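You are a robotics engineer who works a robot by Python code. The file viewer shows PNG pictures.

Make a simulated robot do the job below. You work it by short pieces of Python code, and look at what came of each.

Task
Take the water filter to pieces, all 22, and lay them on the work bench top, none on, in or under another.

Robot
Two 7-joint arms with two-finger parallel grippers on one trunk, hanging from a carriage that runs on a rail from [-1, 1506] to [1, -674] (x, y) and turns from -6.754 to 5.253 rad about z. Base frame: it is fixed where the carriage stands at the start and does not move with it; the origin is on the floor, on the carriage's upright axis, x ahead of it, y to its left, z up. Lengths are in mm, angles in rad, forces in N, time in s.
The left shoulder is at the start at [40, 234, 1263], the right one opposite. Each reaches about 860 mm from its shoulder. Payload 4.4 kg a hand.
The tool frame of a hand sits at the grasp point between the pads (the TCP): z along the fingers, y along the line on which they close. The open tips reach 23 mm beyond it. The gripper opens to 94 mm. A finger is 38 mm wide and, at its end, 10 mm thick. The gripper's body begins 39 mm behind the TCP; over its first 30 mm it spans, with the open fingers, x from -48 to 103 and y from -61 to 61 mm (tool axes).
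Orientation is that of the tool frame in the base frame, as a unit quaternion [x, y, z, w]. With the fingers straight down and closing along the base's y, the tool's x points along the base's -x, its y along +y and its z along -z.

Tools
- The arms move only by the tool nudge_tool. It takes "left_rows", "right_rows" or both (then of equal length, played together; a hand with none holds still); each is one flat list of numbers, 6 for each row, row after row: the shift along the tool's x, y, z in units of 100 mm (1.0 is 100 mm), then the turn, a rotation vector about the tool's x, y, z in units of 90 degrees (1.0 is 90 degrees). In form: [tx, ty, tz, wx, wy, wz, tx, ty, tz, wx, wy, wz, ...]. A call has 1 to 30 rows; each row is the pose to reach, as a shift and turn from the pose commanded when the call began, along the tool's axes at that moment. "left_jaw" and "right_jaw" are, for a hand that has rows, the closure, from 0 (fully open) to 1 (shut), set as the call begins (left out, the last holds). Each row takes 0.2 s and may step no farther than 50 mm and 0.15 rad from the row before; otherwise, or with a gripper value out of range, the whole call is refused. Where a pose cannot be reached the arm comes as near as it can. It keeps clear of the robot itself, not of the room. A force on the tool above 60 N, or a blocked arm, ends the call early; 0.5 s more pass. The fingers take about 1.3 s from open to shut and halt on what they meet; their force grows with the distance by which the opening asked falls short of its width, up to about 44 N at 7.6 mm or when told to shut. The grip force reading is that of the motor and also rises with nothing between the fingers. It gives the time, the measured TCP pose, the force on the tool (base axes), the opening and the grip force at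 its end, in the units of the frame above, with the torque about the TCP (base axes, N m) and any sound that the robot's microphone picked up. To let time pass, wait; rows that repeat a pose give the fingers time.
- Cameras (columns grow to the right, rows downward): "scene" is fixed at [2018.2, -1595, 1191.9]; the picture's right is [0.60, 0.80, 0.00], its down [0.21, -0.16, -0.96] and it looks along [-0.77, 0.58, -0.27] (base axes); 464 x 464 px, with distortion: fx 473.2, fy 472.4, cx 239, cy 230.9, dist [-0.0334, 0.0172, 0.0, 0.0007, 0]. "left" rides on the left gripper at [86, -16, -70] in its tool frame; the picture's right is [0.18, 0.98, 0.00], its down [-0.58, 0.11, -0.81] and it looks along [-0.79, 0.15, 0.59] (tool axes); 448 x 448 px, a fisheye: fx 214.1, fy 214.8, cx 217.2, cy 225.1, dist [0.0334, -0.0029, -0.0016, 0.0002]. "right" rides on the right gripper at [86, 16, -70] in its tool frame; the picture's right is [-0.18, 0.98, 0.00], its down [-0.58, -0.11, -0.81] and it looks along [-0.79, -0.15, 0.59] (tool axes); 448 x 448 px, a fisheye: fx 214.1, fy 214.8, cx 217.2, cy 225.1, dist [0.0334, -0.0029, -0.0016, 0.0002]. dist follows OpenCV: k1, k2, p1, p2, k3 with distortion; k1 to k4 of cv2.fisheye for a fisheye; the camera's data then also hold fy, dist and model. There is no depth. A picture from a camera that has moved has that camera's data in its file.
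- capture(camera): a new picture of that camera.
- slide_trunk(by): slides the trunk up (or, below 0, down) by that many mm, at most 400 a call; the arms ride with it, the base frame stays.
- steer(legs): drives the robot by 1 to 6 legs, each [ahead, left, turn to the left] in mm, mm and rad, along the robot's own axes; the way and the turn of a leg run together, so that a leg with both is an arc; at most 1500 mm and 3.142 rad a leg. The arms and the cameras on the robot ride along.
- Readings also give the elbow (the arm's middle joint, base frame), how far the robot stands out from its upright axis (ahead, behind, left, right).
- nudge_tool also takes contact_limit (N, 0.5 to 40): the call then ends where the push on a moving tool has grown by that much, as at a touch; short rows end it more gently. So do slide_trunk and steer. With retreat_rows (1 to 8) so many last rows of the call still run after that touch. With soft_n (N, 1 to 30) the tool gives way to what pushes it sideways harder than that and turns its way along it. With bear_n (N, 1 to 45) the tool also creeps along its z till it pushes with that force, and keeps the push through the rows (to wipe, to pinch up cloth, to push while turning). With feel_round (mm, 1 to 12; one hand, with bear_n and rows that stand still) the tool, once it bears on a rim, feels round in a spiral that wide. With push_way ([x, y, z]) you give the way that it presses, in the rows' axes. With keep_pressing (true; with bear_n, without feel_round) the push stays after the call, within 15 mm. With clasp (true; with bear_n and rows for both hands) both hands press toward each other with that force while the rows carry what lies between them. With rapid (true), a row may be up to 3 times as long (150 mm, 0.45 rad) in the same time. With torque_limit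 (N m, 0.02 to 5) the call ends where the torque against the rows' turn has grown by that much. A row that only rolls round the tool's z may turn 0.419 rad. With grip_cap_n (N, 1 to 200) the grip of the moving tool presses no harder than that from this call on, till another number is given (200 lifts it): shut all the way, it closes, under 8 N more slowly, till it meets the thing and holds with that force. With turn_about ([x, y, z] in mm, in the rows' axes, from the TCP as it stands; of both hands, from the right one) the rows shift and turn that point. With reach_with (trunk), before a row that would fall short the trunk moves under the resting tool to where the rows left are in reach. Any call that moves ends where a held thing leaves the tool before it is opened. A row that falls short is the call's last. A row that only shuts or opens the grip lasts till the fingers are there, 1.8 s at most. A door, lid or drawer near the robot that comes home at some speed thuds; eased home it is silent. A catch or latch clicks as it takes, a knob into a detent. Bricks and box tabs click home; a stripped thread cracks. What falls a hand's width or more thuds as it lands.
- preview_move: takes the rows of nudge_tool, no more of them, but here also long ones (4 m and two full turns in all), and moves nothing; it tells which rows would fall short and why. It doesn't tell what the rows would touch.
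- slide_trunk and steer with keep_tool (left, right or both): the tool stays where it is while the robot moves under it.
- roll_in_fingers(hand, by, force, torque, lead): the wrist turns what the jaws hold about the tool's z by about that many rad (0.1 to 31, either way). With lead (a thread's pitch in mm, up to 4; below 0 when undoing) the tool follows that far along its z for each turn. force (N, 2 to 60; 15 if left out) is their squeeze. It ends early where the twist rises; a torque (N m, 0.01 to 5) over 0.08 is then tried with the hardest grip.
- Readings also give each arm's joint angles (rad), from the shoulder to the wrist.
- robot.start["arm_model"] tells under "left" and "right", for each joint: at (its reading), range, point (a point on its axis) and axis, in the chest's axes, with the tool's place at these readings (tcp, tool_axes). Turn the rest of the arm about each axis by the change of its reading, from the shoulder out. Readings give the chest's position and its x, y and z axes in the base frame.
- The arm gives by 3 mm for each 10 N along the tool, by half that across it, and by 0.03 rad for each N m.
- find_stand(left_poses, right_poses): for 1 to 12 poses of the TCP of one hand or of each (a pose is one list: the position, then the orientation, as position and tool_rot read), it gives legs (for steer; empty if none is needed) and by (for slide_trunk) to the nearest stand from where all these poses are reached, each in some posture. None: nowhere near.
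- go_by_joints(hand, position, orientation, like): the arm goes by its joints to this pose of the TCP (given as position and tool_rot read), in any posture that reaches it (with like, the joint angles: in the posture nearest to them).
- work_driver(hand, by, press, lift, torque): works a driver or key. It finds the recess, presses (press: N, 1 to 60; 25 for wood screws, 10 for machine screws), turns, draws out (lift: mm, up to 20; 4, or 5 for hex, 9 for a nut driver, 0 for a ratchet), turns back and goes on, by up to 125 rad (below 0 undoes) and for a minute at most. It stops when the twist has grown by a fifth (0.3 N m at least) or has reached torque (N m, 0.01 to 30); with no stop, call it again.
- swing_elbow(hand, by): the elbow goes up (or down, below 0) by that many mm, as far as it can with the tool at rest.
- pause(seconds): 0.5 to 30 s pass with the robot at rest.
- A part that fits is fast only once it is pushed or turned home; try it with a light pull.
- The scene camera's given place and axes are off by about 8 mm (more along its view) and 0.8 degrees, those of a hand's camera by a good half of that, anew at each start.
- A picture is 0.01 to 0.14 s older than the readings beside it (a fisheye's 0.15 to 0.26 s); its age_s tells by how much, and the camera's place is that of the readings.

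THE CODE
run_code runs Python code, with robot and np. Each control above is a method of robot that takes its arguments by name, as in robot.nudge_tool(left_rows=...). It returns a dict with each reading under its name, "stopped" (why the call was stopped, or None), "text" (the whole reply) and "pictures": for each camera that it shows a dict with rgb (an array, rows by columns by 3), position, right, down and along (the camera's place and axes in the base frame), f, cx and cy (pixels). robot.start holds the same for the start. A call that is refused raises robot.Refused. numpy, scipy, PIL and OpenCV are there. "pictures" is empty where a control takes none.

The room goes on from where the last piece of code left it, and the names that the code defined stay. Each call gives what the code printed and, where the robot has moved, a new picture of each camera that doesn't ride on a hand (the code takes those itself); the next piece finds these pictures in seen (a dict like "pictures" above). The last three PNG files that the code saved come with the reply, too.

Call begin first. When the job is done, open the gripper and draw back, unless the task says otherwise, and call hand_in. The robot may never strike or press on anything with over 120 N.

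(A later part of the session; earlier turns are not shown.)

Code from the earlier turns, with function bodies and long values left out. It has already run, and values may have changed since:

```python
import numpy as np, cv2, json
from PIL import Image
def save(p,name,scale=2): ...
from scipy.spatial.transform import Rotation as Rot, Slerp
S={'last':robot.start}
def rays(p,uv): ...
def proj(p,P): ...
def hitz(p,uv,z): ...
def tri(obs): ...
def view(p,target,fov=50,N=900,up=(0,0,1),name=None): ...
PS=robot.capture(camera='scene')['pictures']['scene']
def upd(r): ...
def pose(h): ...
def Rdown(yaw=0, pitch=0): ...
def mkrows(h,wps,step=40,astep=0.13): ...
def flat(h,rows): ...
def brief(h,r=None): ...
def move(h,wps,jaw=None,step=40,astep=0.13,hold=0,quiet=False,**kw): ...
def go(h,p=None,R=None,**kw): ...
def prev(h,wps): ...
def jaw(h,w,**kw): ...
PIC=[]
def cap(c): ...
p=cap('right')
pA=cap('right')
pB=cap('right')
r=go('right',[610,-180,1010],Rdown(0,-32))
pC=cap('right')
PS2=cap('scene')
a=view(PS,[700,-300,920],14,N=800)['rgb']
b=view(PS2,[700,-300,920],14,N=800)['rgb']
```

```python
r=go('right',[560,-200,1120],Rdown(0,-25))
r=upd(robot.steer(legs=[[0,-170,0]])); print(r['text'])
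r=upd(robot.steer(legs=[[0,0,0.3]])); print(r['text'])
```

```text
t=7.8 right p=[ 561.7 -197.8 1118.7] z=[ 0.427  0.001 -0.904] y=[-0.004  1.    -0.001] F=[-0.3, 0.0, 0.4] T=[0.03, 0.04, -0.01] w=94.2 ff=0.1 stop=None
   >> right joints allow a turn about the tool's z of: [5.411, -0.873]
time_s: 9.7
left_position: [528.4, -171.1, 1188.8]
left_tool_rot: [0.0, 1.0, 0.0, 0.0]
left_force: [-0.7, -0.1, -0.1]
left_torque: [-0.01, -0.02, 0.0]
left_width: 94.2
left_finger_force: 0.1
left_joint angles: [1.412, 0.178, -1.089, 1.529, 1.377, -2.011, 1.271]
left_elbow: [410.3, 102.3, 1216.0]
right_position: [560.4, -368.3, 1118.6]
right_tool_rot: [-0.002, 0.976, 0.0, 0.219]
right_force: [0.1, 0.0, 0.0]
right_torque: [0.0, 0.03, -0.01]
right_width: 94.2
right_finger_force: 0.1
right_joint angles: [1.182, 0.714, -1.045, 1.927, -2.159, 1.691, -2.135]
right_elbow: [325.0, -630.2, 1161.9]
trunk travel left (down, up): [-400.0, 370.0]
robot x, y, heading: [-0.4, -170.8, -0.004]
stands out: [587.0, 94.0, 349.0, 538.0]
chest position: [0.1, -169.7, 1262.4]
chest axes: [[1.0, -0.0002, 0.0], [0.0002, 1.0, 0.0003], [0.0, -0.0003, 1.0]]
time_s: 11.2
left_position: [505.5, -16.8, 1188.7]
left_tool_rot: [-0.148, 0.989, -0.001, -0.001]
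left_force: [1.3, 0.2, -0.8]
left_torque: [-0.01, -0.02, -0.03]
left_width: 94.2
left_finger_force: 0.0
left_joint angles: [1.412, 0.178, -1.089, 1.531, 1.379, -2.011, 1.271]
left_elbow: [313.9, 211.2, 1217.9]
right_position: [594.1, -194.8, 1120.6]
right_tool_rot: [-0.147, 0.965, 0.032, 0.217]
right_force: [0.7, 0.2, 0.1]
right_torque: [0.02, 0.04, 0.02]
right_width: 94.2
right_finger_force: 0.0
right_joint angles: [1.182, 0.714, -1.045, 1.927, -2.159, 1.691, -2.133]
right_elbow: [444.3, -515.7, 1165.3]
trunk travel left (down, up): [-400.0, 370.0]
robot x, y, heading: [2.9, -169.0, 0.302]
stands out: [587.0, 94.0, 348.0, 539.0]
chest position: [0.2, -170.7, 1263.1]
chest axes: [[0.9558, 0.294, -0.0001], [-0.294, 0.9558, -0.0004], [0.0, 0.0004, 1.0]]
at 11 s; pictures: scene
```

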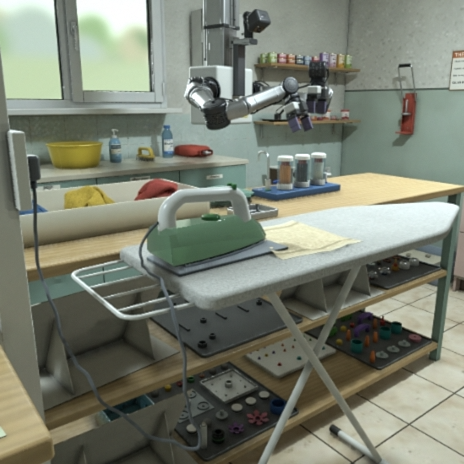

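```python
r=go('left',[430,200,1170],Rdown(17,0))
cal=[]
ps=[([600,-200,1085],(-20,-15)),([620,-300,1085],(0,-15)),([620,-400,1085],(25,-15)),([680,-440,1090],(55,-5)),([680,-300,1100],(0,10)),([680,-180,1090],(-40,0)),([540,-160,1020],(-20,-25)),([530,-300,1000],(0,-30)),([520,-420,1000],(20,-25))]
for P,(yw,pt) in ps:
    pv=robot.preview_move(right_rows=flat('right',[(np.array(P,float),Rdown(yw,pt))]))
    if 'every row' not in pv['text']: print(P,pv['text']); continue
    r=go('right',P,Rdown(yw,pt),quiet=True)
    if r['stopped']: break
    upd(robot.pause(seconds=0.6)); brief('right')
    cal.append(cap('right'))
ims=[view(p,[700,-305,900],75,N=500)['rgb'] for p in cal]
while len(ims)%3: ims.append(ims[0]*0)
Image.fromarray(np.vstack([np.hstack(ims[i:i+3]) for i in range(0,len(ims),3)])).save('a.png')
```

```text
t=13.0 left p=[ 428.3  201.  1170.7] z=[-0.002 -0.002 -1.   ] y=[-0.293  0.956 -0.002] F=[0.5, -0.3, 0.2] T=[-0.01, -0.03, 0.04] w=94.2 ff=0.0 stop=None
   >> left joints allow a turn about the tool's z of: [4.014, -1.92]
t=15.2 right p=[ 599.7 -199.1 1084.1] z=[ 0.242 -0.091 -0.966] y=[ 0.344  0.939 -0.003] F=[0.1, 0.6, -0.3] T=[-0.01, 0.0, -0.03] w=94.2 ff=0.0 stop=None
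t=16.8 right p=[ 619.6 -301.  1084.7] z=[ 0.262  0.    -0.965] y=[0. 1. 0.] F=[-0.6, -0.7, -0.6] T=[0.03, -0.01, -0.04] w=94.2 ff=0.1 stop=None
t=18.6 right p=[ 620.1 -399.6 1085.8] z=[ 0.237  0.113 -0.965] y=[-0.422  0.907  0.003] F=[0.9, -1.1, -0.1] T=[0.02, 0.01, -0.01] w=94.2 ff=0.0 stop=None
[680, -440, 1090] right hand would fall short: row 1 (row 1: joint 7 at its end (1 is at the shoulder); short by 41.0 mm and 0.314 rad; another posture of the arm reaches the last pose; with reach_with the robot looks for a place from which the rows are in reach)
t=20.7 right p=[ 679.9 -300.2 1099.4] z=[-0.177 -0.006 -0.984] y=[-0.003  1.    -0.006] F=[0.6, 0.1, 0.1] T=[-0.04, -0.03, -0.06] w=94.2 ff=0.0 stop=None
t=23.0 right p=[ 681.1 -179.1 1089.1] z=[ 0.     0.006 -1.   ] y=[0.645 0.765 0.005] F=[1.1, -0.3, 0.4] T=[-0.01, 0.0, -0.01] w=94.2 ff=0.1 stop=None
t=25.0 right p=[ 538.8 -159.5 1021.2] z=[ 0.395 -0.143 -0.907] y=[0.343 0.94  0.001] F=[0.3, 0.7, 0.2] T=[-0.01, 0.02, 0.03] w=94.2 ff=0.1 stop=None
t=26.8 right p=[ 530.4 -300.7 1001.5] z=[ 0.499  0.001 -0.867] y=[-0.004  1.    -0.001] F=[0.5, 0.4, 0.2] T=[-0.01, -0.01, 0.0] w=94.2 ff=0.0 stop=None
t=28.4 right p=[ 518.2 -421.  1001. ] z=[ 0.398  0.14  -0.907] y=[-0.337  0.942 -0.002] F=[0.0, -0.5, 0.3] T=[0.0, 0.01, 0.03] w=94.2 ff=0.1 stop=None
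at 28 s; pictures: scene, a.png
```

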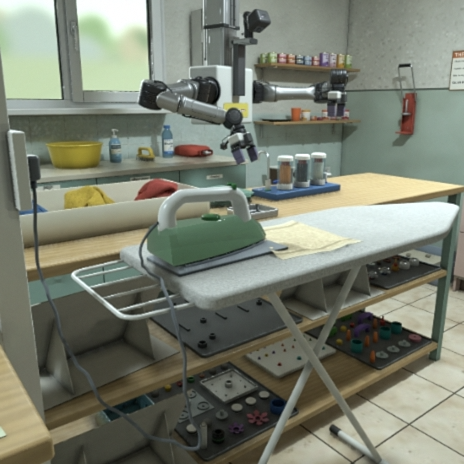

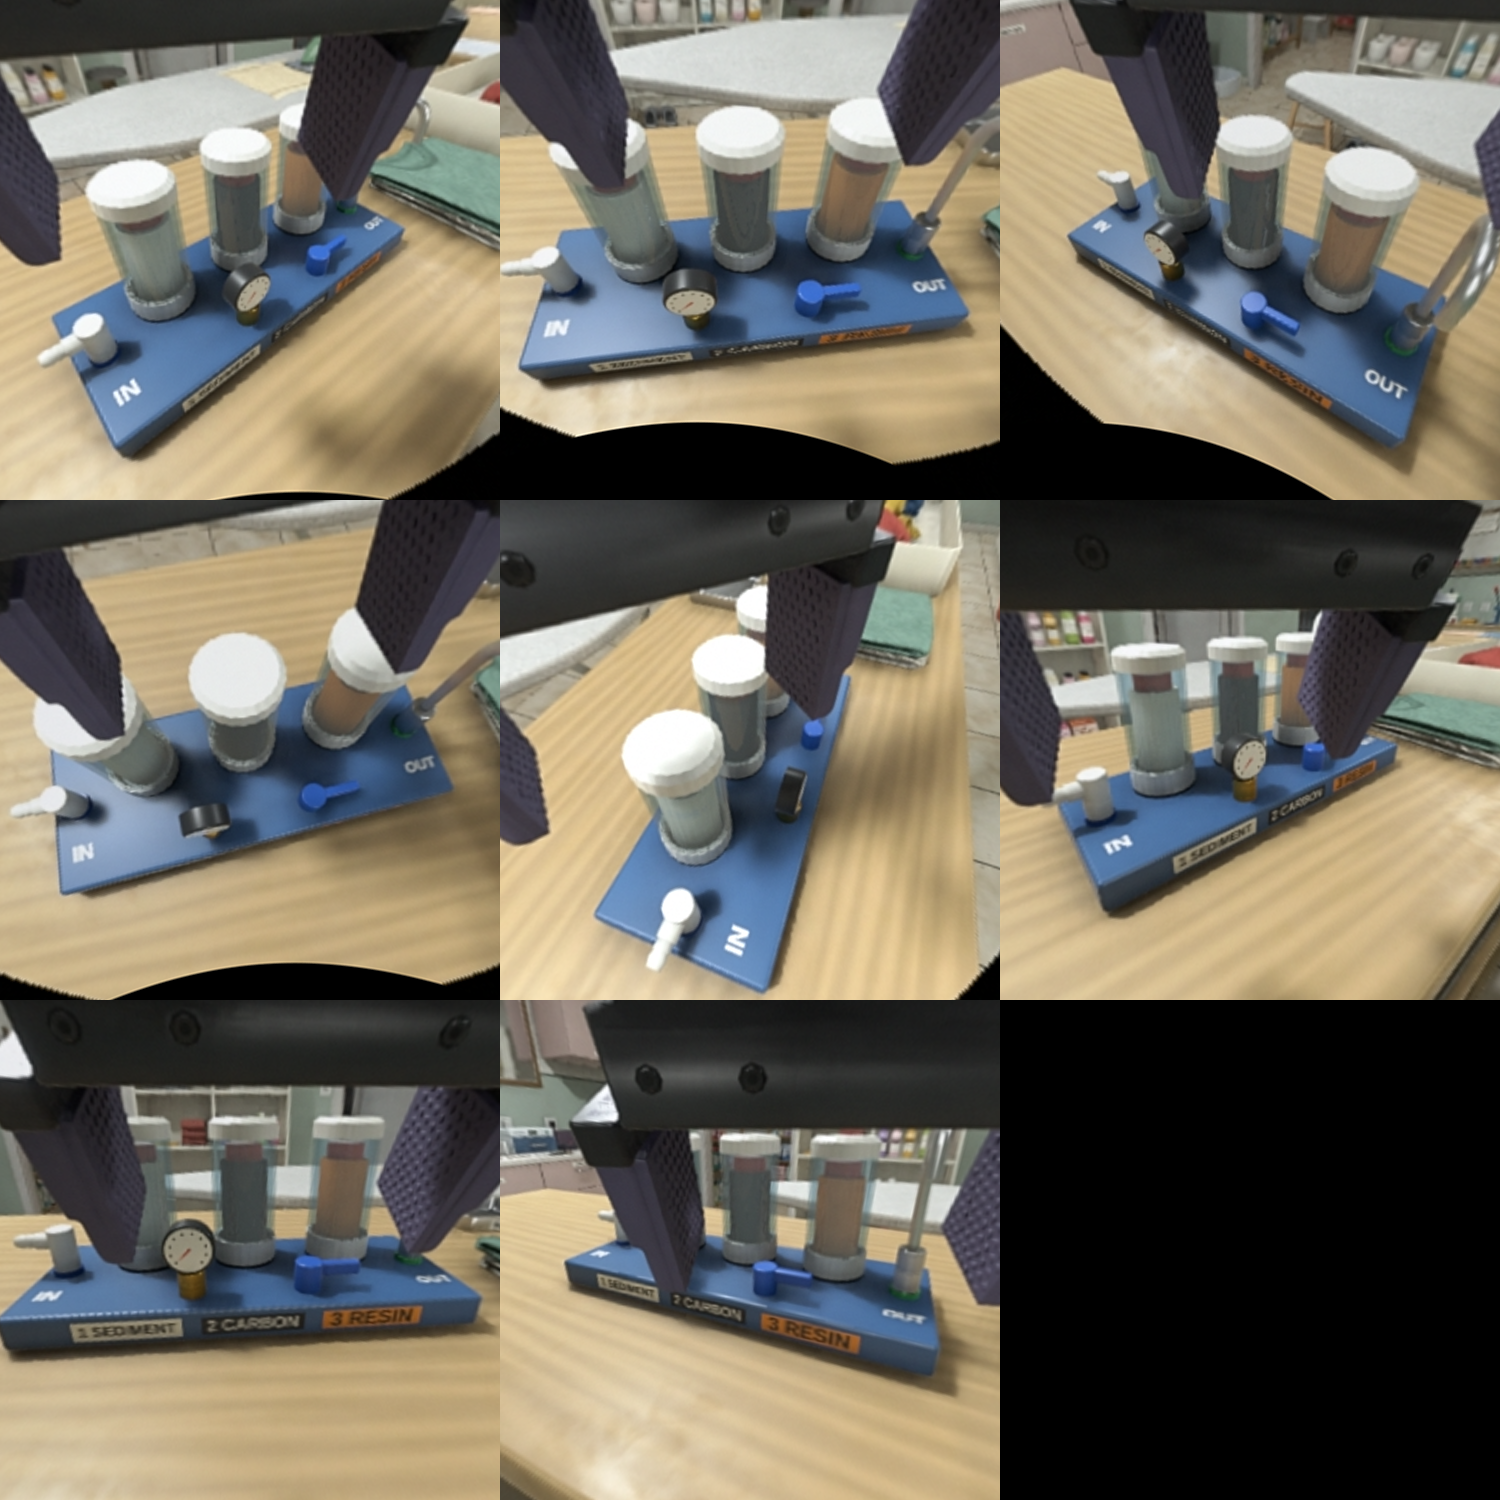

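```python
from scipy.optimize import least_squares
V=[view(p,[700,-305,900],75,N=500) for p in cal]
man={0:dict(IN=(127,392),OUT=(373,223),valve=(318,254),inlet=(91,324),cap1=(132,181),cap2=(235,143),dial=(253,292)),
1:dict(IN=(556,328),OUT=(929,286),valve=(810,292),inlet=(546,260),cap2=(740,128),dial=(690,303)),
2:dict(IN=(1102,226),OUT=(1386,384),valve=(1253,303),inlet=(1121,177),cap2=(1254,135),cap3=(1370,174),dial=(1160,248)),
3:dict(IN=(83,852),OUT=(420,765),valve=(313,796),inlet=(57,801),cap2=(237,675)),
4:dict(IN=(736,940),valve=(812,731),inlet=(680,907),cap1=(672,743),cap2=(729,658)),
5:dict(IN=(1117,844),inlet=(1092,775),dial=(1249,760),cap1=(1149,650)),
6:dict(IN=(47,1296),OUT=(433,1279),dial=(187,1250),valve=(309,1261),inlet=(60,1228)),
7:dict(IN=(600,1254),OUT=(904,1316),valve=(766,1266))}
def v2raw(q,p,uv): return proj(p,p['position']+rays(q,[uv])[0]*100)
tracks={}
for i,d in man.items():
    for n,uv in d.items():
        tracks.setdefault(n,[]).append((i,v2raw(V[i],cal[i],(uv[0]%500,uv[1]%500))))
tracks.pop('cap3')
def corr(p,x):
    q=dict(p); M=np.array([p['right'],p['down'],p['along']])
    U,_,Vt=np.linalg.svd(M); M=U@Vt
    q['position']=p['position']+np.array(x[:3])@M
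    M2=Rot.from_rotvec(x[3:6]).as_matrix().T@M
    q['right'],q['down'],q['along']=M2
    return q
for n,t in tracks.items():
    X,e=tri([(cal[i],uv) for i,uv in t]); print(n,X.round(1),np.abs(e).mean().round(2))
# automatic features
sift=cv2.SIFT_create(contrastThreshold=0.02)
stack=np.array([p['rgb'] for p in cal]).astype(float)
def handmask(p):
    m=np.ones((448,448),np.uint8)*255
    yy,xx=np.mgrid[:448,:448]; m[np.hypot(xx-217,yy-225)>235]=0
    return m
def feats(p):
    g=cv2.resize(cv2.cvtColor(p['rgb'],cv2.COLOR_RGB2GRAY),None,fx=2,fy=2,interpolation=cv2.INTER_CUBIC)
    k,d=sift.detectAndCompute(g,cv2.resize(handmask(p),None,fx=2,fy=2))
    return (np.array([a.pt for a in k])+0.5)/2-0.5,d
def pairs(cal):
    F=[feats(p) for p in cal]; out=[]; bf=cv2.BFMatcher()
    for i in range(len(cal)):
        for j in range(i+1,len(cal)):
            ms=[m for m,n in bf.knnMatch(F[i][1],F[j][1],k=2) if m.distance<0.7*n.distance]
            a=F[i][0][[m.queryIdx for m in ms]]; b=F[j][0][[m.trainIdx for m in ms]]
            k=np.linalg.norm(a-b,axis=1)>4; a,b=a[k],b[k]
            if len(a)==0: continue
            e=epi(cal[i],cal[j],a,b); k=np.abs(e)<6
            if k.sum(): out.append((i,j,a[k],b[k]))
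    return out
def epi(p,q,a,b):
    da,db=rays(p,a),rays(q,b); t=q['position']-p['position']; t=t/np.linalg.norm(t)
    n1=np.cross(t,da); n2=np.cross(t,db)
    return 214*(n1*db).sum(1)/np.sqrt((n1**2).sum(1)+(n2**2).sum(1))
PP=pairs(cal); print(sum(len(a[2]) for a in PP))
def res(x):
    C=[corr(p,x) for p in cal]; out=[]
    for n,t in tracks.items():
        obs=[(C[i],uv) for i,uv in t]
        A=np.zeros((3,3));b=np.zeros(3)
        for p,uv in obs:
            d=rays(p,[uv])[0]; M=np.eye(3)-np.outer(d,d); A+=M; b+=M@p['position']
        X=np.linalg.solve(A,b)
        out+=[proj(p,X)-uv for p,uv in obs]
    out+=[epi(C[i],C[j],a,b) for i,j,a,b in PP]
    out.append(np.array(x[:3])/8); out.append(np.array(x[3:6])/0.02)
    return np.concatenate(out)
s=least_squares(res,np.zeros(6),loss='soft_l1',f_scale=0.5,x_scale=[1,1,1,.005,.005,.005])
print(s.x, np.median(np.abs(res(np.zeros(6)))),np.median(np.abs(s.fun)), np.sqrt(np.diag(np.linalg.inv(s.jac.T@s.jac)))*0.5)
CX={'right':s.x,'left':np.zeros(6)}
C=[corr(p,s.x) for p in cal]
for n,t in tracks.items():
    X,e=tri([(C[i],uv) for i,uv in t]); print(n,X.round(1),np.abs(e).mean().round(2))
```

```text
IN [ 647.8 -144.1  887.5] 0.34
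OUT [ 652.1 -457.5  888.1] 0.37
valve [ 644.7 -346.1  910.5] 0.54
inlet [ 686.8 -144.9  928.5] 0.85
cap1 [ 713.1 -210.4 1011.3] 0.18
cap2 [ 713.3 -300.  1011.5] 0.54
dial [ 635.8 -255.6  927.9] 0.41
569
[-9.22921221e-01  1.97853957e+00 -3.13280814e-01 -3.31511822e-03
 -1.82371701e-04  3.19778441e-03] 0.2922715891421368 0.24736709692746356 [7.86648140e-01 7.97389691e-01 1.08245247e+00 1.64744355e-03
 1.72287475e-03 7.15651913e-04]
IN [ 648.8 -145.1  890.7] 0.28
OUT [ 653.  -458.2  890.4] 0.31
valve [ 645.5 -346.8  913.2] 0.5
inlet [ 687.7 -146.1  931.5] 0.79
cap1 [ 712.8 -211.6 1014.2] 0.22
cap2 [ 713.5 -301.1 1014.5] 0.47
dial [ 636.4 -256.5  930.7] 0.42
at 28 s; pictures: none, as the robot has not moved
```

```python
from PIL import ImageDraw
def cap(c):
    p=robot.capture(camera=c)['pictures'][c]
    if c!='scene': p=corr(p,CX[c]); p['pose']=pose(c)
    PIC.append(p); p['id']=len(PIC)-1
    return p
def plane(p,axis,val,r1,r2,s=4,grid=10,name=None,gain=1.0,lines=True):
    # axis 'z': picture right=-y, up=+x ; r1=(xmin,xmax), r2=(ymin,ymax). axis 'x': right=-y, up=z ; r1=(zmin,zmax), r2=(ymin,ymax). axis 'y': right=+x, up=z, r1=z, r2=x
    H=int((r1[1]-r1[0])*s); W=int((r2[1]-r2[0])*s)
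    vv=r1[1]-(np.arange(H)+.5)/s
    uu=r2[1]-(np.arange(W)+.5)/s if axis!='y' else r2[0]+(np.arange(W)+.5)/s
    U,Vv=np.meshgrid(uu,vv); O=np.full_like(U,val)
    P={'z':np.stack([Vv,U,O],-1),'x':np.stack([O,U,Vv],-1),'y':np.stack([U,O,Vv],-1)}[axis]
    uv=proj(p,P).astype(np.float32)
    im=cv2.remap(p['rgb'],uv[...,0],uv[...,1],cv2.INTER_CUBIC)
    im=np.clip(im.astype(float)*gain,0,255).astype(np.uint8)
    I=Image.fromarray(im).convert('RGBA'); L=Image.new('RGBA',I.size,(0,0,0,0)); D=ImageDraw.Draw(L)
    if grid:
        for a in np.arange(np.ceil(r1[0]/grid)*grid,r1[1],grid):
            y=(r1[1]-a)*s; D.line([(0,y),(W if lines else 8,y)],fill=(255,255,0,110 if a%(5*grid)==0 else 45))
            if grid*s>=30 or a%(2*grid)==0: D.text((2,y-10),str(int(a)),fill=(255,0,0,255))
        for a in np.arange(np.ceil(r2[0]/grid)*grid,r2[1],grid):
            x=(r2[1]-a)*s if axis!='y' else (a-r2[0])*s
            D.line([(x,0),(x,H if lines else 8)],fill=(255,255,0,110 if a%(5*grid)==0 else 45))
            if grid*s>=35 or a%(2*grid)==0: D.text((x+1,2),str(int(a)),fill=(255,0,0,255))
    out=np.array(Image.alpha_composite(I,L).convert('RGB'))
    if name: Image.fromarray(out).save(name)
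    return out
def mosaic(ims,n,name):
    ims=list(ims); H=max(i.shape[0] for i in ims); W=max(i.shape[1] for i in ims)
    ims=[np.pad(i,((0,H-i.shape[0]),(0,W-i.shape[1]),(0,0))) for i in ims]
    while len(ims)%n: ims.append(ims[0]*0)
    Image.fromarray(np.vstack([np.hstack(ims[i:i+n]) for i in range(0,len(ims),n)])).save(name)
plane(C[3],'z',890,(600,780),(-500,-100),s=3.5,name='a.png')
plane(C[6],'x',713,(860,1050),(-490,-120),s=4,name='b.png')
plane(corr(pB,CX['right']),'x',713,(860,1050),(-490,-280),s=6,name='c.png')
```

```text
at 28 s; pictures: a.png, b.png, c.png
```

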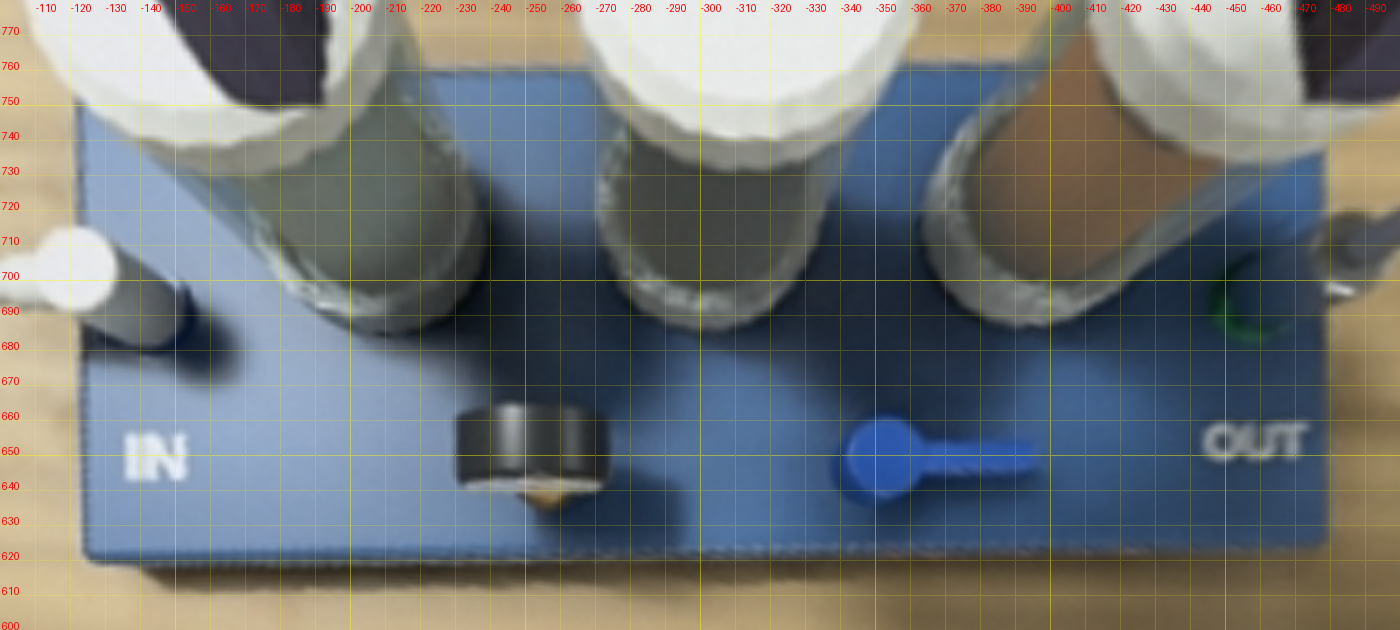

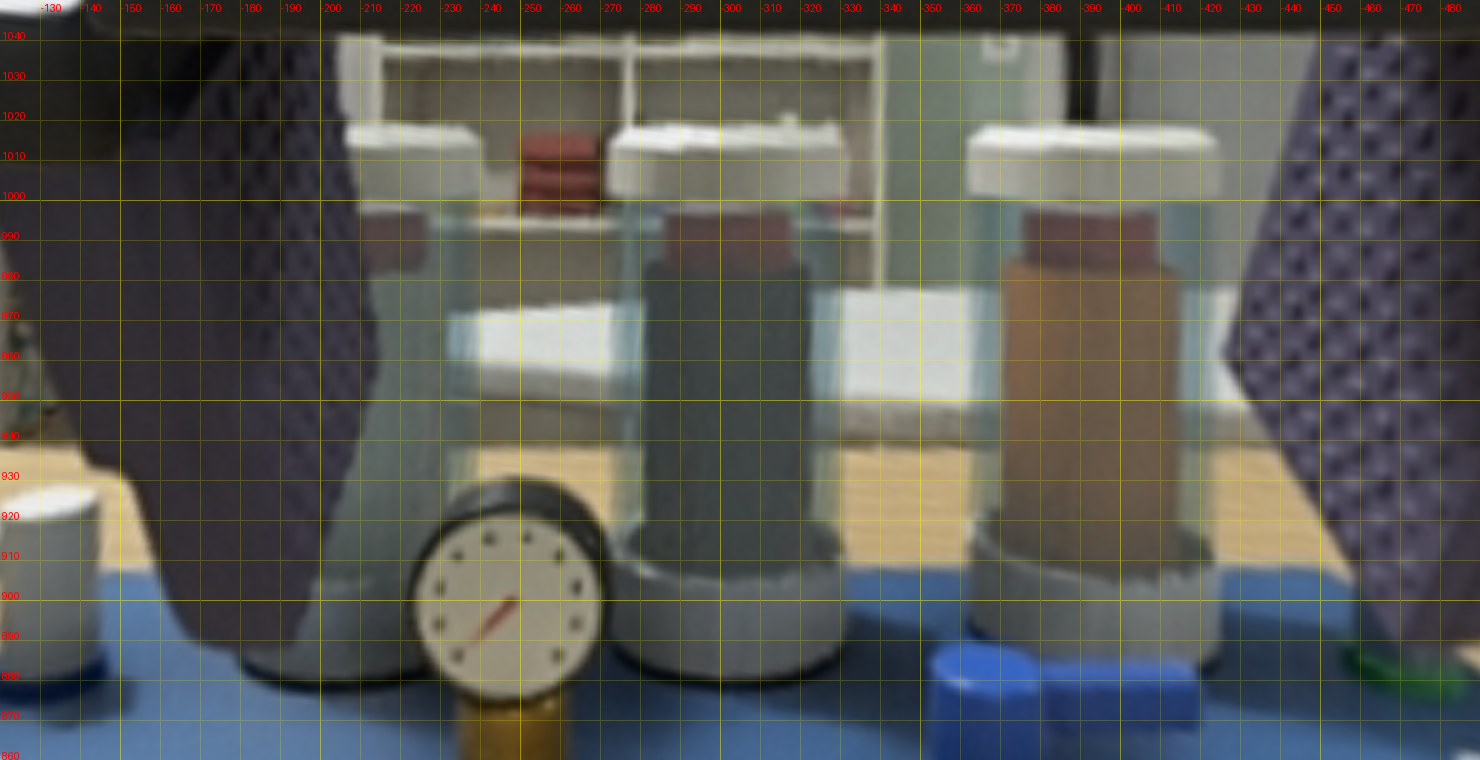

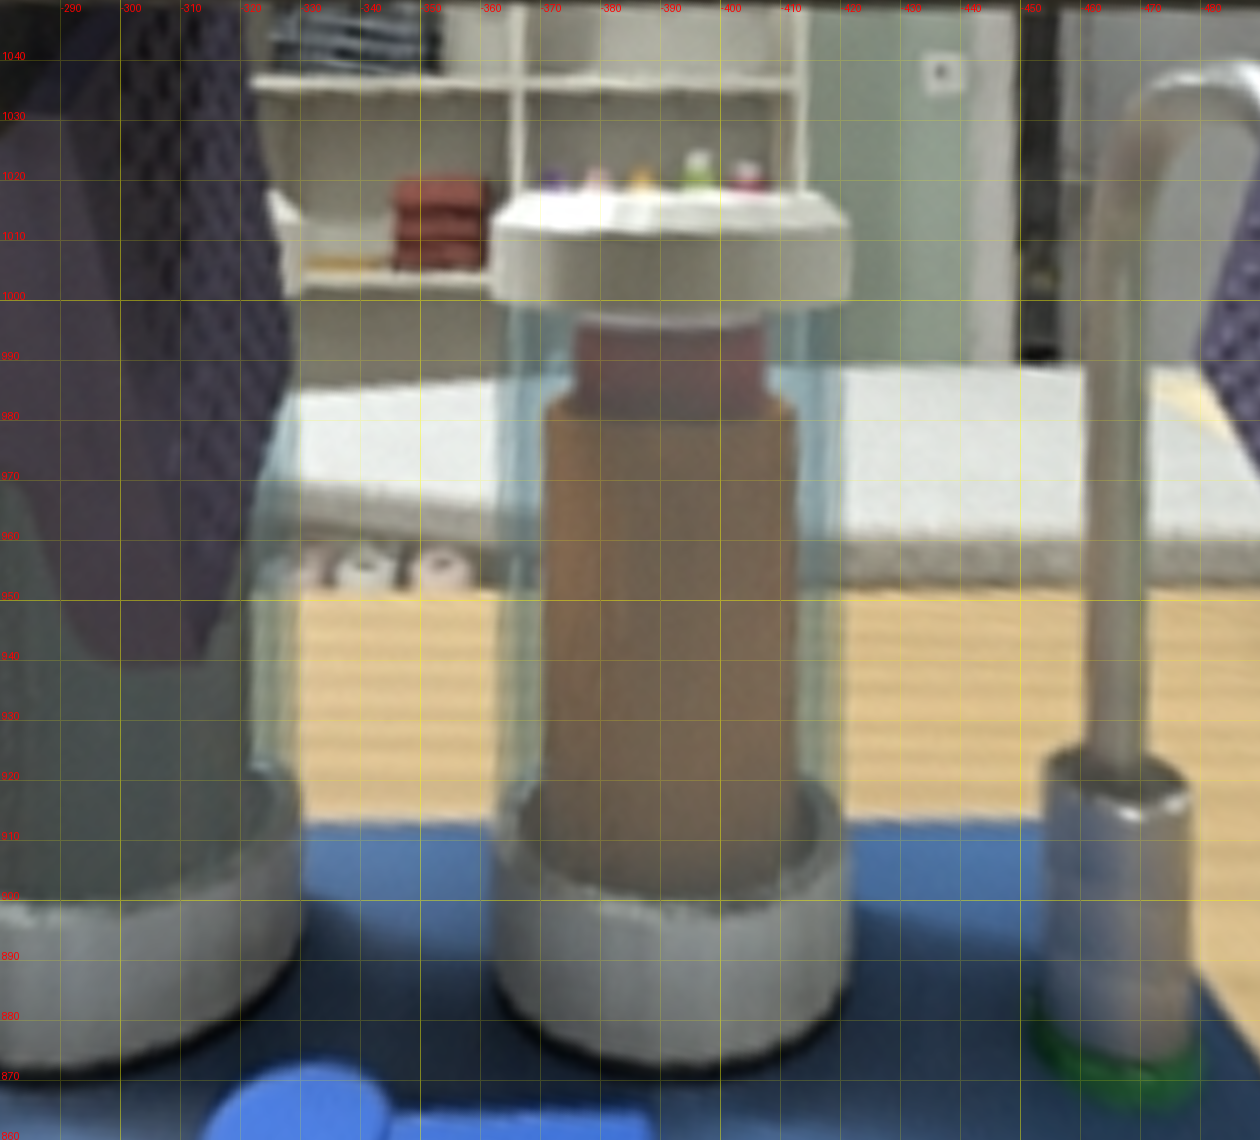

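```python
r=go('right',[540,-400,1150],Rdown(0,0))
r=go('right',[620,-400,1180],Rdown(0,15))
pT=cap('right')
plane(pT,'z',860,(380,1100),(-900,100),s=1.3,grid=50,name='a.png')
pL=cap('left')
plane(pL,'z',860,(380,1100),(-400,800),s=1.1,grid=50,name='b.png')
print(S['last']['text'])
```

```text
t=29.9 right p=[ 540.3 -399.2 1150.4] z=[ 0.002  0.    -1.   ] y=[0. 1. 0.] F=[0.5, -0.5, 0.0] T=[0.0, 0.01, -0.01] w=94.2 ff=0.1 stop=None
   >> right joints allow a turn about the tool's z of: [5.061, -0.873]
t=30.9 right p=[ 621.3 -398.9 1177. ] z=[-0.262 -0.004 -0.965] y=[-0.003  1.    -0.004] F=[-0.4, -0.1, 0.2] T=[-0.03, -0.03, 0.04] w=94.2 ff=0.1 stop=None
   >> right joints allow a turn about the tool's z of: [5.411, -0.698]
time_s: 30.9
left_position: [428.1, 200.9, 1170.7]
left_tool_rot: [-0.148, 0.989, 0.0, -0.001]
left_force: [0.3, -0.1, 0.8]
left_torque: [-0.01, 0.0, -0.01]
left_width: 94.2
left_finger_force: 0.0
left_joint angles: [1.489, 0.798, -1.306, 1.812, 1.564, -1.785, 1.007]
left_elbow: [166.5, 383.5, 1263.6]
right_position: [621.3, -398.9, 1177.0]
right_tool_rot: [-0.001, 0.991, -0.002, -0.132]
right_force: [-0.4, -0.1, 0.2]
right_torque: [-0.03, -0.03, 0.04]
right_width: 94.2
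right_finger_force: 0.1
right_joint angles: [1.587, 1.004, -1.436, 1.48, -1.382, 1.906, -2.318]
right_elbow: [416.8, -604.4, 1285.4]
right joints allow a turn about the tool's z of: [5.411, -0.698]
trunk travel left (down, up): [-412.0, 358.0]
robot x, y, heading: [2.9, -169.0, 0.302]
stands out: [628.0, 94.0, 558.0, 604.0]
chest position: [-1.3, -171.3, 1279.7]
chest axes: [[0.9557, 0.2943, -0.0005], [-0.2943, 0.9557, 0.0001], [0.0005, 0.0001, 1.0]]
at 31 s; pictures: scene, a.png, b.png
```

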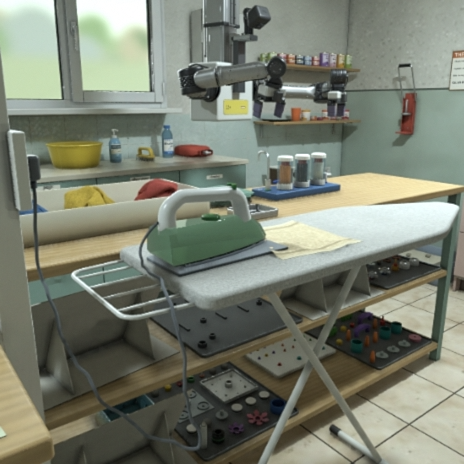

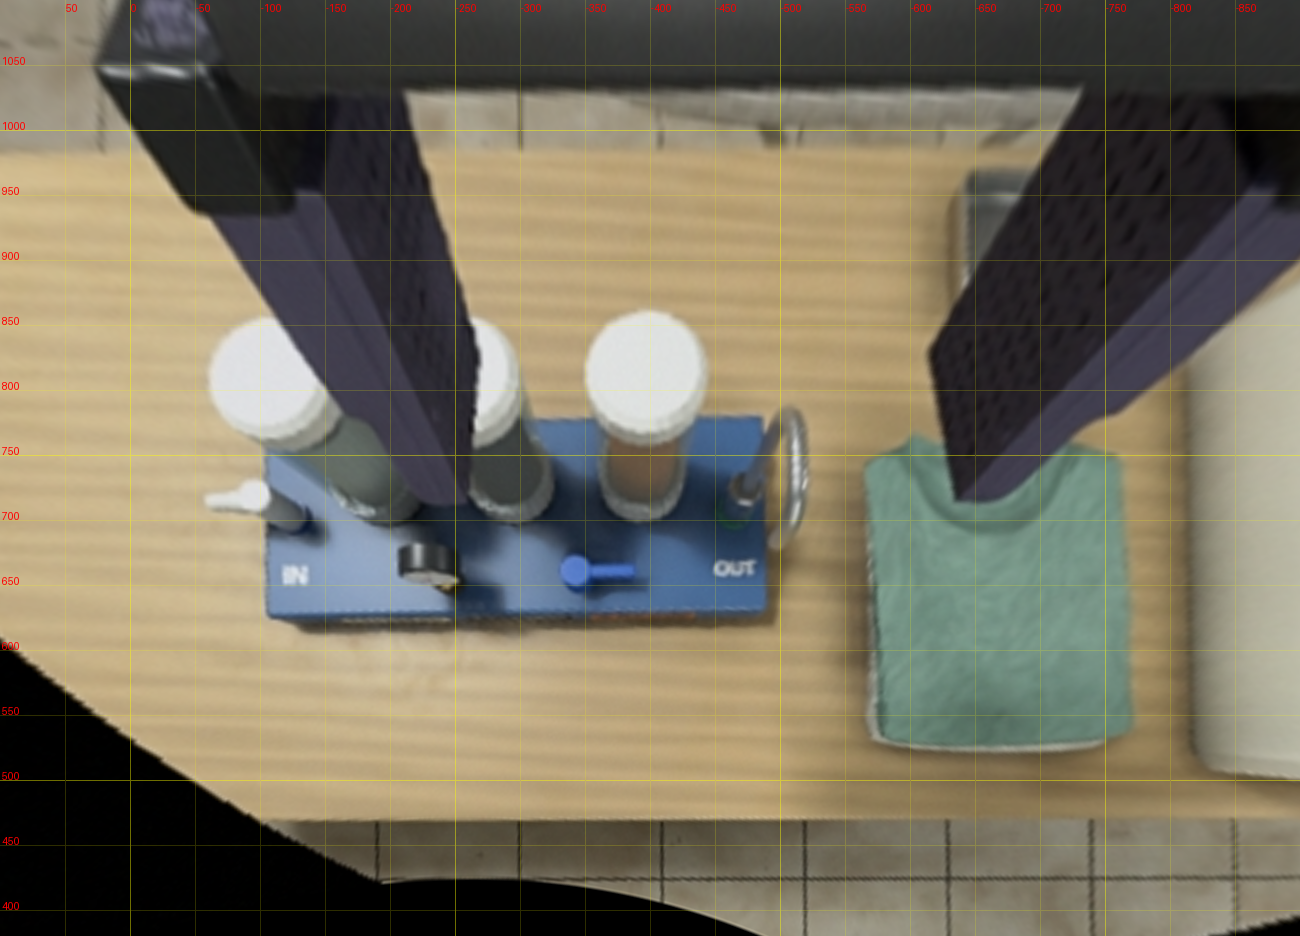

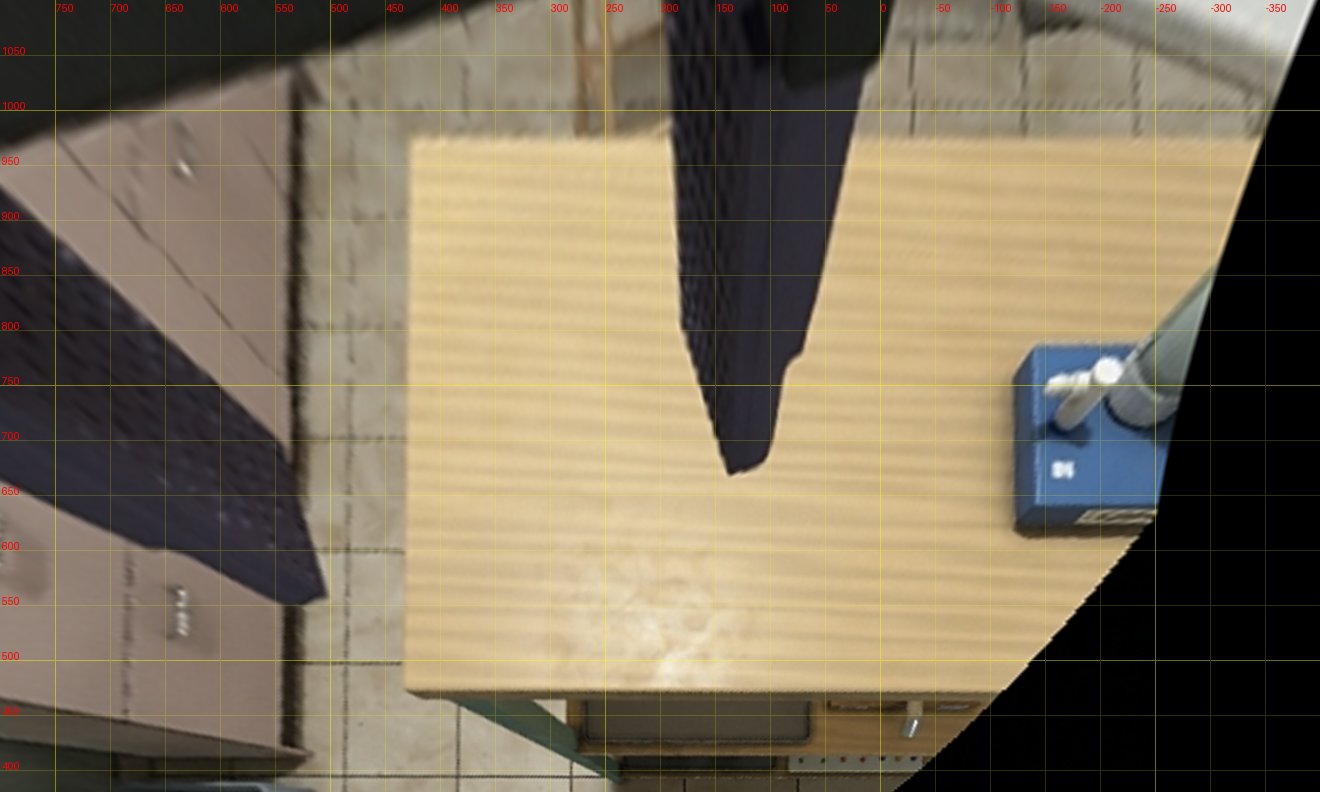

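```python
r=go('right',[540,-350,1100],Rdown(0,0))
r=upd(robot.slide_trunk(by=-60)); brief('right'); brief('left')
r=go('right',[540,-350,905],Rdown(0,0),jaw=0.6)
r=go('right',[540,-350,870],Rdown(0,0),step=2,contact_limit=3)
r=upd(robot.pause(seconds=0.5)); brief('right')
p=cap('right'); save(p,'a.png')
r=go('right',[540,-350,920],Rdown(0,0))
```

```text
t=32.1 right p=[ 539.9 -350.6 1100.5] z=[ 0.006  0.    -1.   ] y=[0. 1. 0.] F=[-1.0, -0.3, -0.9] T=[0.01, -0.03, 0.03] w=94.2 ff=0.1 stop=None
   >> right joints allow a turn about the tool's z of: [4.887, -0.873]
t=33.4 right p=[ 540.6 -351.7 1039.8] z=[ 0.004  0.004 -1.   ] y=[-0.002  1.     0.004] F=[0.7, 0.8, 0.8] T=[0.03, 0.03, -0.02] w=94.2 ff=0.1 stop=None
t=33.4 left p=[ 427.8  201.1 1111.3] z=[-0.002 -0.    -1.   ] y=[-0.293  0.956  0.   ] F=[-0.1, -0.1, -0.4] T=[0.0, 0.02, 0.04] w=94.2 ff=0.0 stop=None
t=34.6 right p=[ 539.7 -348.5  904.6] z=[-0.     0.002 -1.   ] y=[-0.004  1.     0.002] F=[-1.0, 0.1, -0.4] T=[0.04, -0.01, -0.02] w=37.4 ff=0.0 stop=None
   >> right joints allow a turn about the tool's z of: [5.061, -1.047]
t=37.9 right p=[ 540.1 -350.   883.1] z=[-0.     0.002 -1.   ] y=[-0.004  1.     0.002] F=[0.4, -0.5, 1.2] T=[-0.01, 0.01, -0.03] w=37.4 ff=0.1 stop=stopped in row 14 (right hand): the force on the tool changed by as much as was asked; the commanded pose now lies on the row's line, as far along as the tool got
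   >> right joints allow a turn about the tool's z of: [5.061, -1.047] | stopped in row 14 (right hand): the force on the tool changed by as much as was asked; the commanded pose now lies on the row's line, as far along as the tool got
t=38.4 right p=[ 539.5 -350.   884.2] z=[ 0.002  0.002 -1.   ] y=[-0.004  1.     0.002] F=[0.2, -0.1, -0.4] T=[-0.01, 0.03, 0.01] w=37.4 ff=0.0 stop=None
t=39.0 right p=[ 540.2 -350.8  919.1] z=[-0.004 -0.006 -1.   ] y=[ 0.008  1.    -0.006] F=[0.3, 0.1, 0.7] T=[-0.05, -0.03, 0.01] w=37.4 ff=0.0 stop=None
   >> right joints allow a turn about the tool's z of: [5.061, -1.047]
at 39 s; pictures: scene, a.png
```

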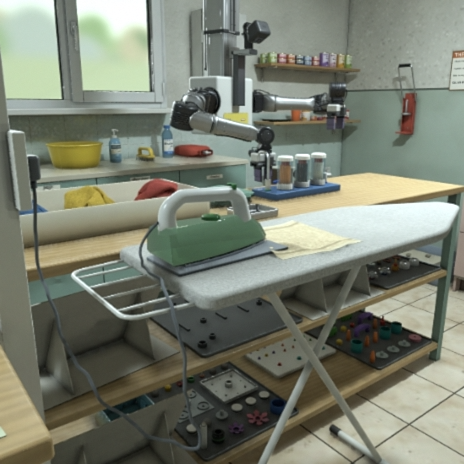

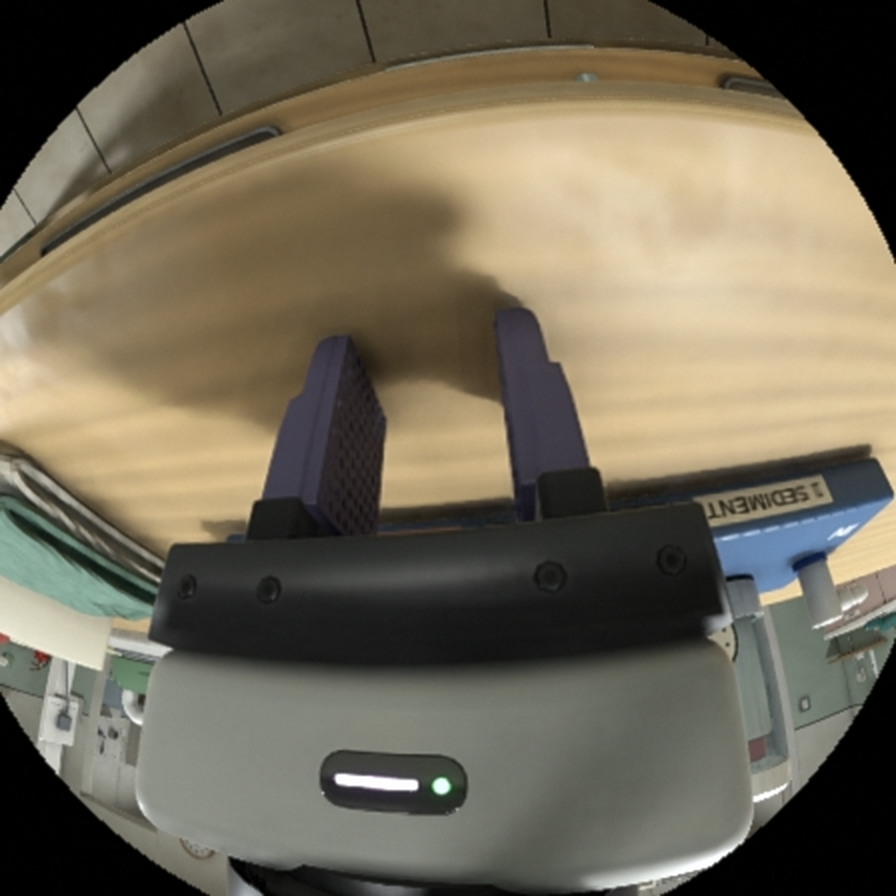

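```python
r=go('right',[540,-350,1100],Rdown(0,0),jaw=0.2)
def Rzx(z,x):
    z=np.array(z,float); z/=np.linalg.norm(z); x=np.array(x,float); x=x-z*(x@z); x/=np.linalg.norm(x)
    return Rot.from_matrix(np.c_[x,np.cross(z,x),z])
def Rhold(az,el,side=1):
    a,e=np.radians(az),np.radians(el)
    return Rzx([np.cos(e)*np.cos(a),np.cos(e)*np.sin(a),-np.sin(e)],side*np.array([-np.sin(a),np.cos(a),0]))
RH=Rhold(-20,45)
prev('left',[([500,-50,1050],RH),([590,-165,960],RH),([622,-178,912],RH)])
prev('right',[([713,-301,1080],Rdown(0)),([713,-301,1022],Rdown(-45)),([713,-301,1022],Rdown(-90)),([713,-301,1022],Rdown(-170))])
```

```text
t=40.5 right p=[ 539.9 -351.2 1099.8] z=[ 0.006  0.004 -1.   ] y=[-0.002  1.     0.004] F=[0.5, 1.2, 0.6] T=[-0.01, -0.01, -0.03] w=75.1 ff=0.1 stop=None
   >> right joints allow a turn about the tool's z of: [4.887, -1.047]
every row is in reach
every row is in reach
at 41 s; pictures: scene
```

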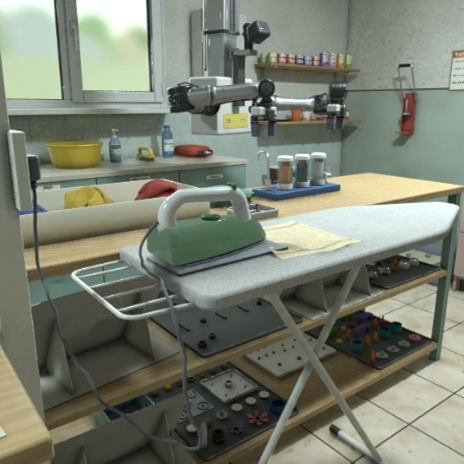

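```python
r=go('right',[600,-400,1120],Rdown(0,0))
r=go('left',[500,-50,1050],RH,jaw=1.0)
L1=cap('left')
r=go('left',[600,-170,960],RH,step=25)
L2=cap('left'); save(L2,'a.png')
p=cap('right'); view(p,[640,-200,920],70,name='b.png')
print(r['text'])
```

```text
t=41.5 right p=[ 600.3 -398.7 1120. ] z=[-0.004 -0.002 -1.   ] y=[-0.006  1.    -0.002] F=[-0.4, -0.3, 0.5] T=[-0.02, 0.02, 0.0] w=75.1 ff=0.0 stop=None
   >> right joints allow a turn about the tool's z of: [5.236, -0.698]
t=45.6 left p=[ 500.6  -49.6 1049.8] z=[ 0.664 -0.241 -0.708] y=[ 0.666 -0.24   0.706] F=[0.0, -1.1, 0.2] T=[-0.01, -0.01, 0.03] w=0.1 ff=33.2 stop=None
   >> left joints allow a turn about the tool's z of: [3.84, -4.538]
t=47.7 left p=[ 599.6 -169.5  960.8] z=[ 0.665 -0.24  -0.707] y=[ 0.665 -0.24   0.707] F=[0.0, 0.3, -0.1] T=[0.0, -0.01, -0.01] w=0.1 ff=33.2 stop=None
   >> left joints allow a turn about the tool's z of: [3.491, -3.316]
time_s: 47.7
left_position: [599.6, -169.5, 960.8]
left_tool_rot: [0.756, 0.531, 0.22, 0.313]
left_force: [0.0, 0.3, -0.1]
left_torque: [0.0, -0.01, -0.01]
left_width: 0.1
left_finger_force: 33.2
left_joint angles: [1.361, 0.005, -1.696, 1.405, 0.707, -0.92, -0.504]
left_elbow: [329.4, 144.6, 1134.0]
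right_position: [600.1, -398.0, 1119.7]
right_tool_rot: [-0.002, 1.0, -0.002, -0.001]
right_force: [0.4, -0.5, 0.6]
right_torque: [-0.03, 0.0, -0.02]
right_width: 75.1
right_finger_force: 0.0
right_joint angles: [1.604, 1.122, -1.426, 1.751, -1.525, 1.744, -2.213]
right_elbow: [385.1, -639.1, 1226.0]
left joints allow a turn about the tool's z of: [3.491, -3.316]
trunk travel left (down, up): [-353.0, 417.0]
robot x, y, heading: [2.9, -169.0, 0.302]
stands out: [602.0, 94.0, 292.0, 631.0]
chest position: [-0.0, -171.0, 1215.3]
chest axes: [[0.9557, 0.2944, 0.0], [-0.2944, 0.9557, -0.0001], [0.0, 0.0001, 1.0]]
at 48 s; pictures: scene, a.png, b.png
```

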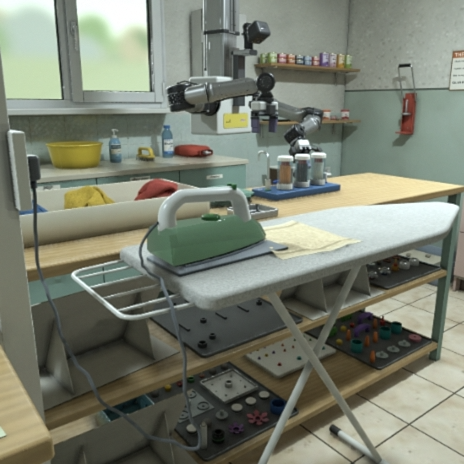

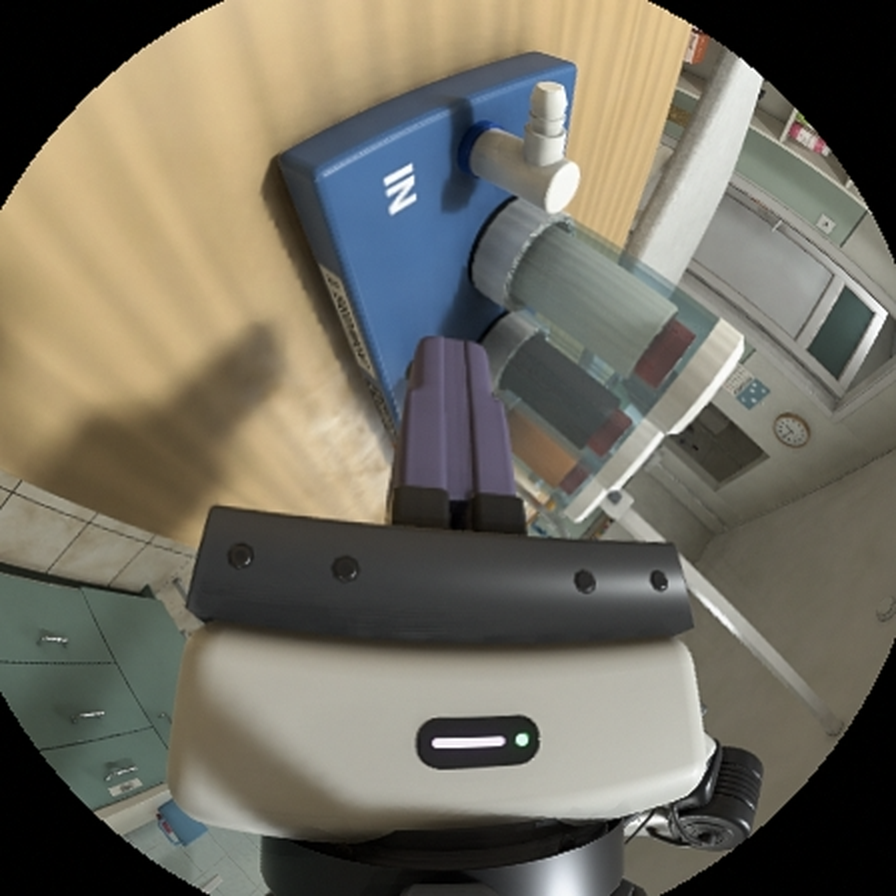

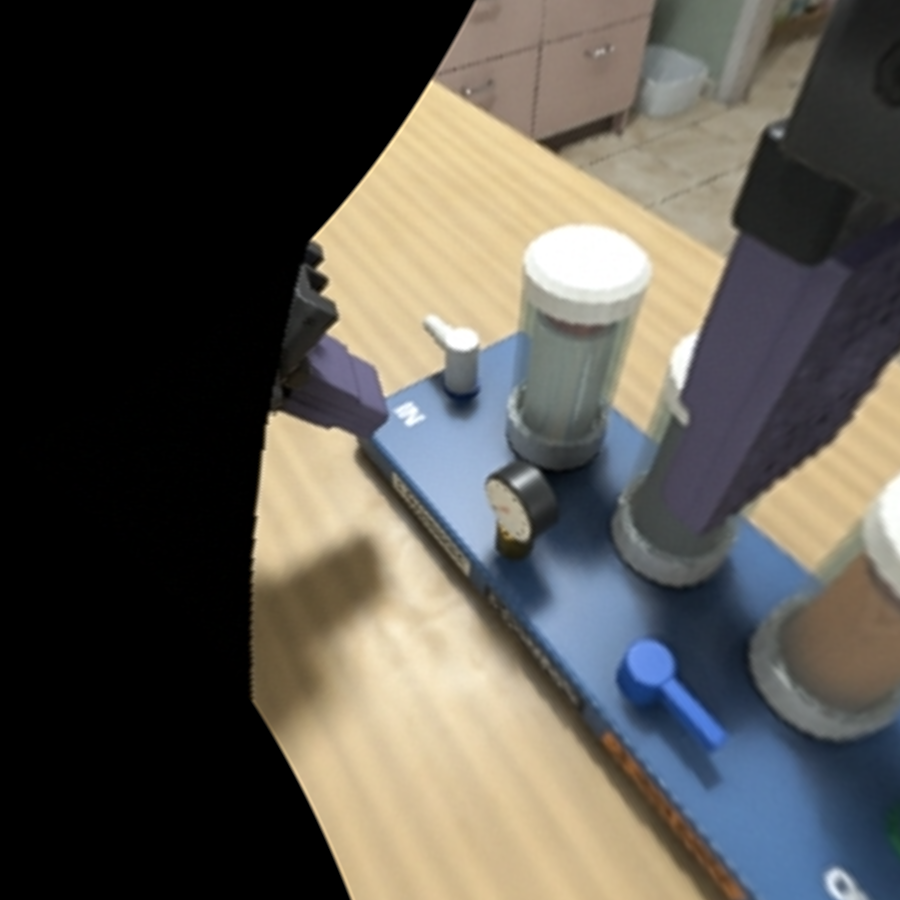

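```python
def press(h,n=20,rows=6):
    p,R=pose(h)
    r=upd(robot.nudge_tool(**{h+'_rows':[0.]*6*rows},bear_n=n,keep_pressing=True,push_way=[float(a) for a in R.inv().apply([0,0,-1])]))
    brief(h,r); return r
r=go('left',[637,-182,930],RH,step=15)
r=go('left',[637,-182,900],RH,step=3,contact_limit=4)
press('left',20)
r=go('right',[713.5,-301,1090],Rdown(-20,0),jaw=1-74/94.2)
r=go('right',[713.5,-301,1050],Rdown(-20,0),step=15)
brief('left')
p=cap('right'); save(p,'a.png'); plane(p,'z',1015,(650,780),(-370,-230),s=6,name='b.png')
p=cap('left'); view(p,[713,-280,980],80,name='c.png')
```

```text
t=48.8 left p=[ 639.  -184.9  930.8] z=[ 0.665 -0.24  -0.707] y=[ 0.665 -0.24   0.707] F=[-0.4, 0.2, 0.7] T=[0.0, 0.01, -0.01] w=0.1 ff=33.5 stop=None
   >> left joints allow a turn about the tool's z of: [3.142, -3.316]
t=51.0 left p=[ 637.1 -182.9  913.1] z=[ 0.664 -0.245 -0.707] y=[ 0.662 -0.246  0.708] F=[0.9, 0.0, 0.6] T=[-0.02, -0.01, 0.02] w=0.1 ff=32.7 stop=stopped in row 8 (left hand): the force on the tool changed by as much as was asked; the commanded pose now lies on the row's line, as far along as the tool got
   >> left joints allow a turn about the tool's z of: [3.142, -3.142] | stopped in row 8 (left hand): the force on the tool changed by as much as was asked; the commanded pose now lies on the row's line, as far along as the tool got
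t=52.3 left p=[ 637.  -182.8  912.8] z=[ 0.668 -0.25  -0.701] y=[ 0.657 -0.244  0.713] F=[-7.3, 1.8, 19.7] T=[-0.03, -0.07, 0.05] w=0.1 ff=32.9 stop=None
   >> left joints allow a turn about the tool's z of: [3.142, -3.142]
t=53.7 right p=[ 713.2 -302.8 1090.9] z=[-0.    -0.002 -1.   ] y=[ 0.341  0.94  -0.002] F=[-0.5, 0.9, 0.1] T=[0.01, -0.01, -0.02] w=74.2 ff=0.1 stop=None
   >> right joints allow a turn about the tool's z of: [4.887, -0.873]
t=54.7 right p=[ 714.  -299.1 1048.9] z=[-0.    -0.002 -1.   ] y=[ 0.341  0.94  -0.002] F=[-0.3, 0.0, -0.2] T=[0.02, 0.0, 0.0] w=74.2 ff=0.0 stop=None
   >> right joints allow a turn about the tool's z of: [5.061, -0.873]
t=54.7 left p=[ 637.  -182.8  912.8] z=[ 0.668 -0.25  -0.701] y=[ 0.657 -0.244  0.713] F=[-6.2, 1.0, 19.8] T=[-0.03, -0.07, 0.04] w=0.1 ff=32.7 stop=None
   >> right joints allow a turn about the tool's z of: [5.061, -0.873]
at 55 s; pictures: scene, a.png, b.png, c.png
```

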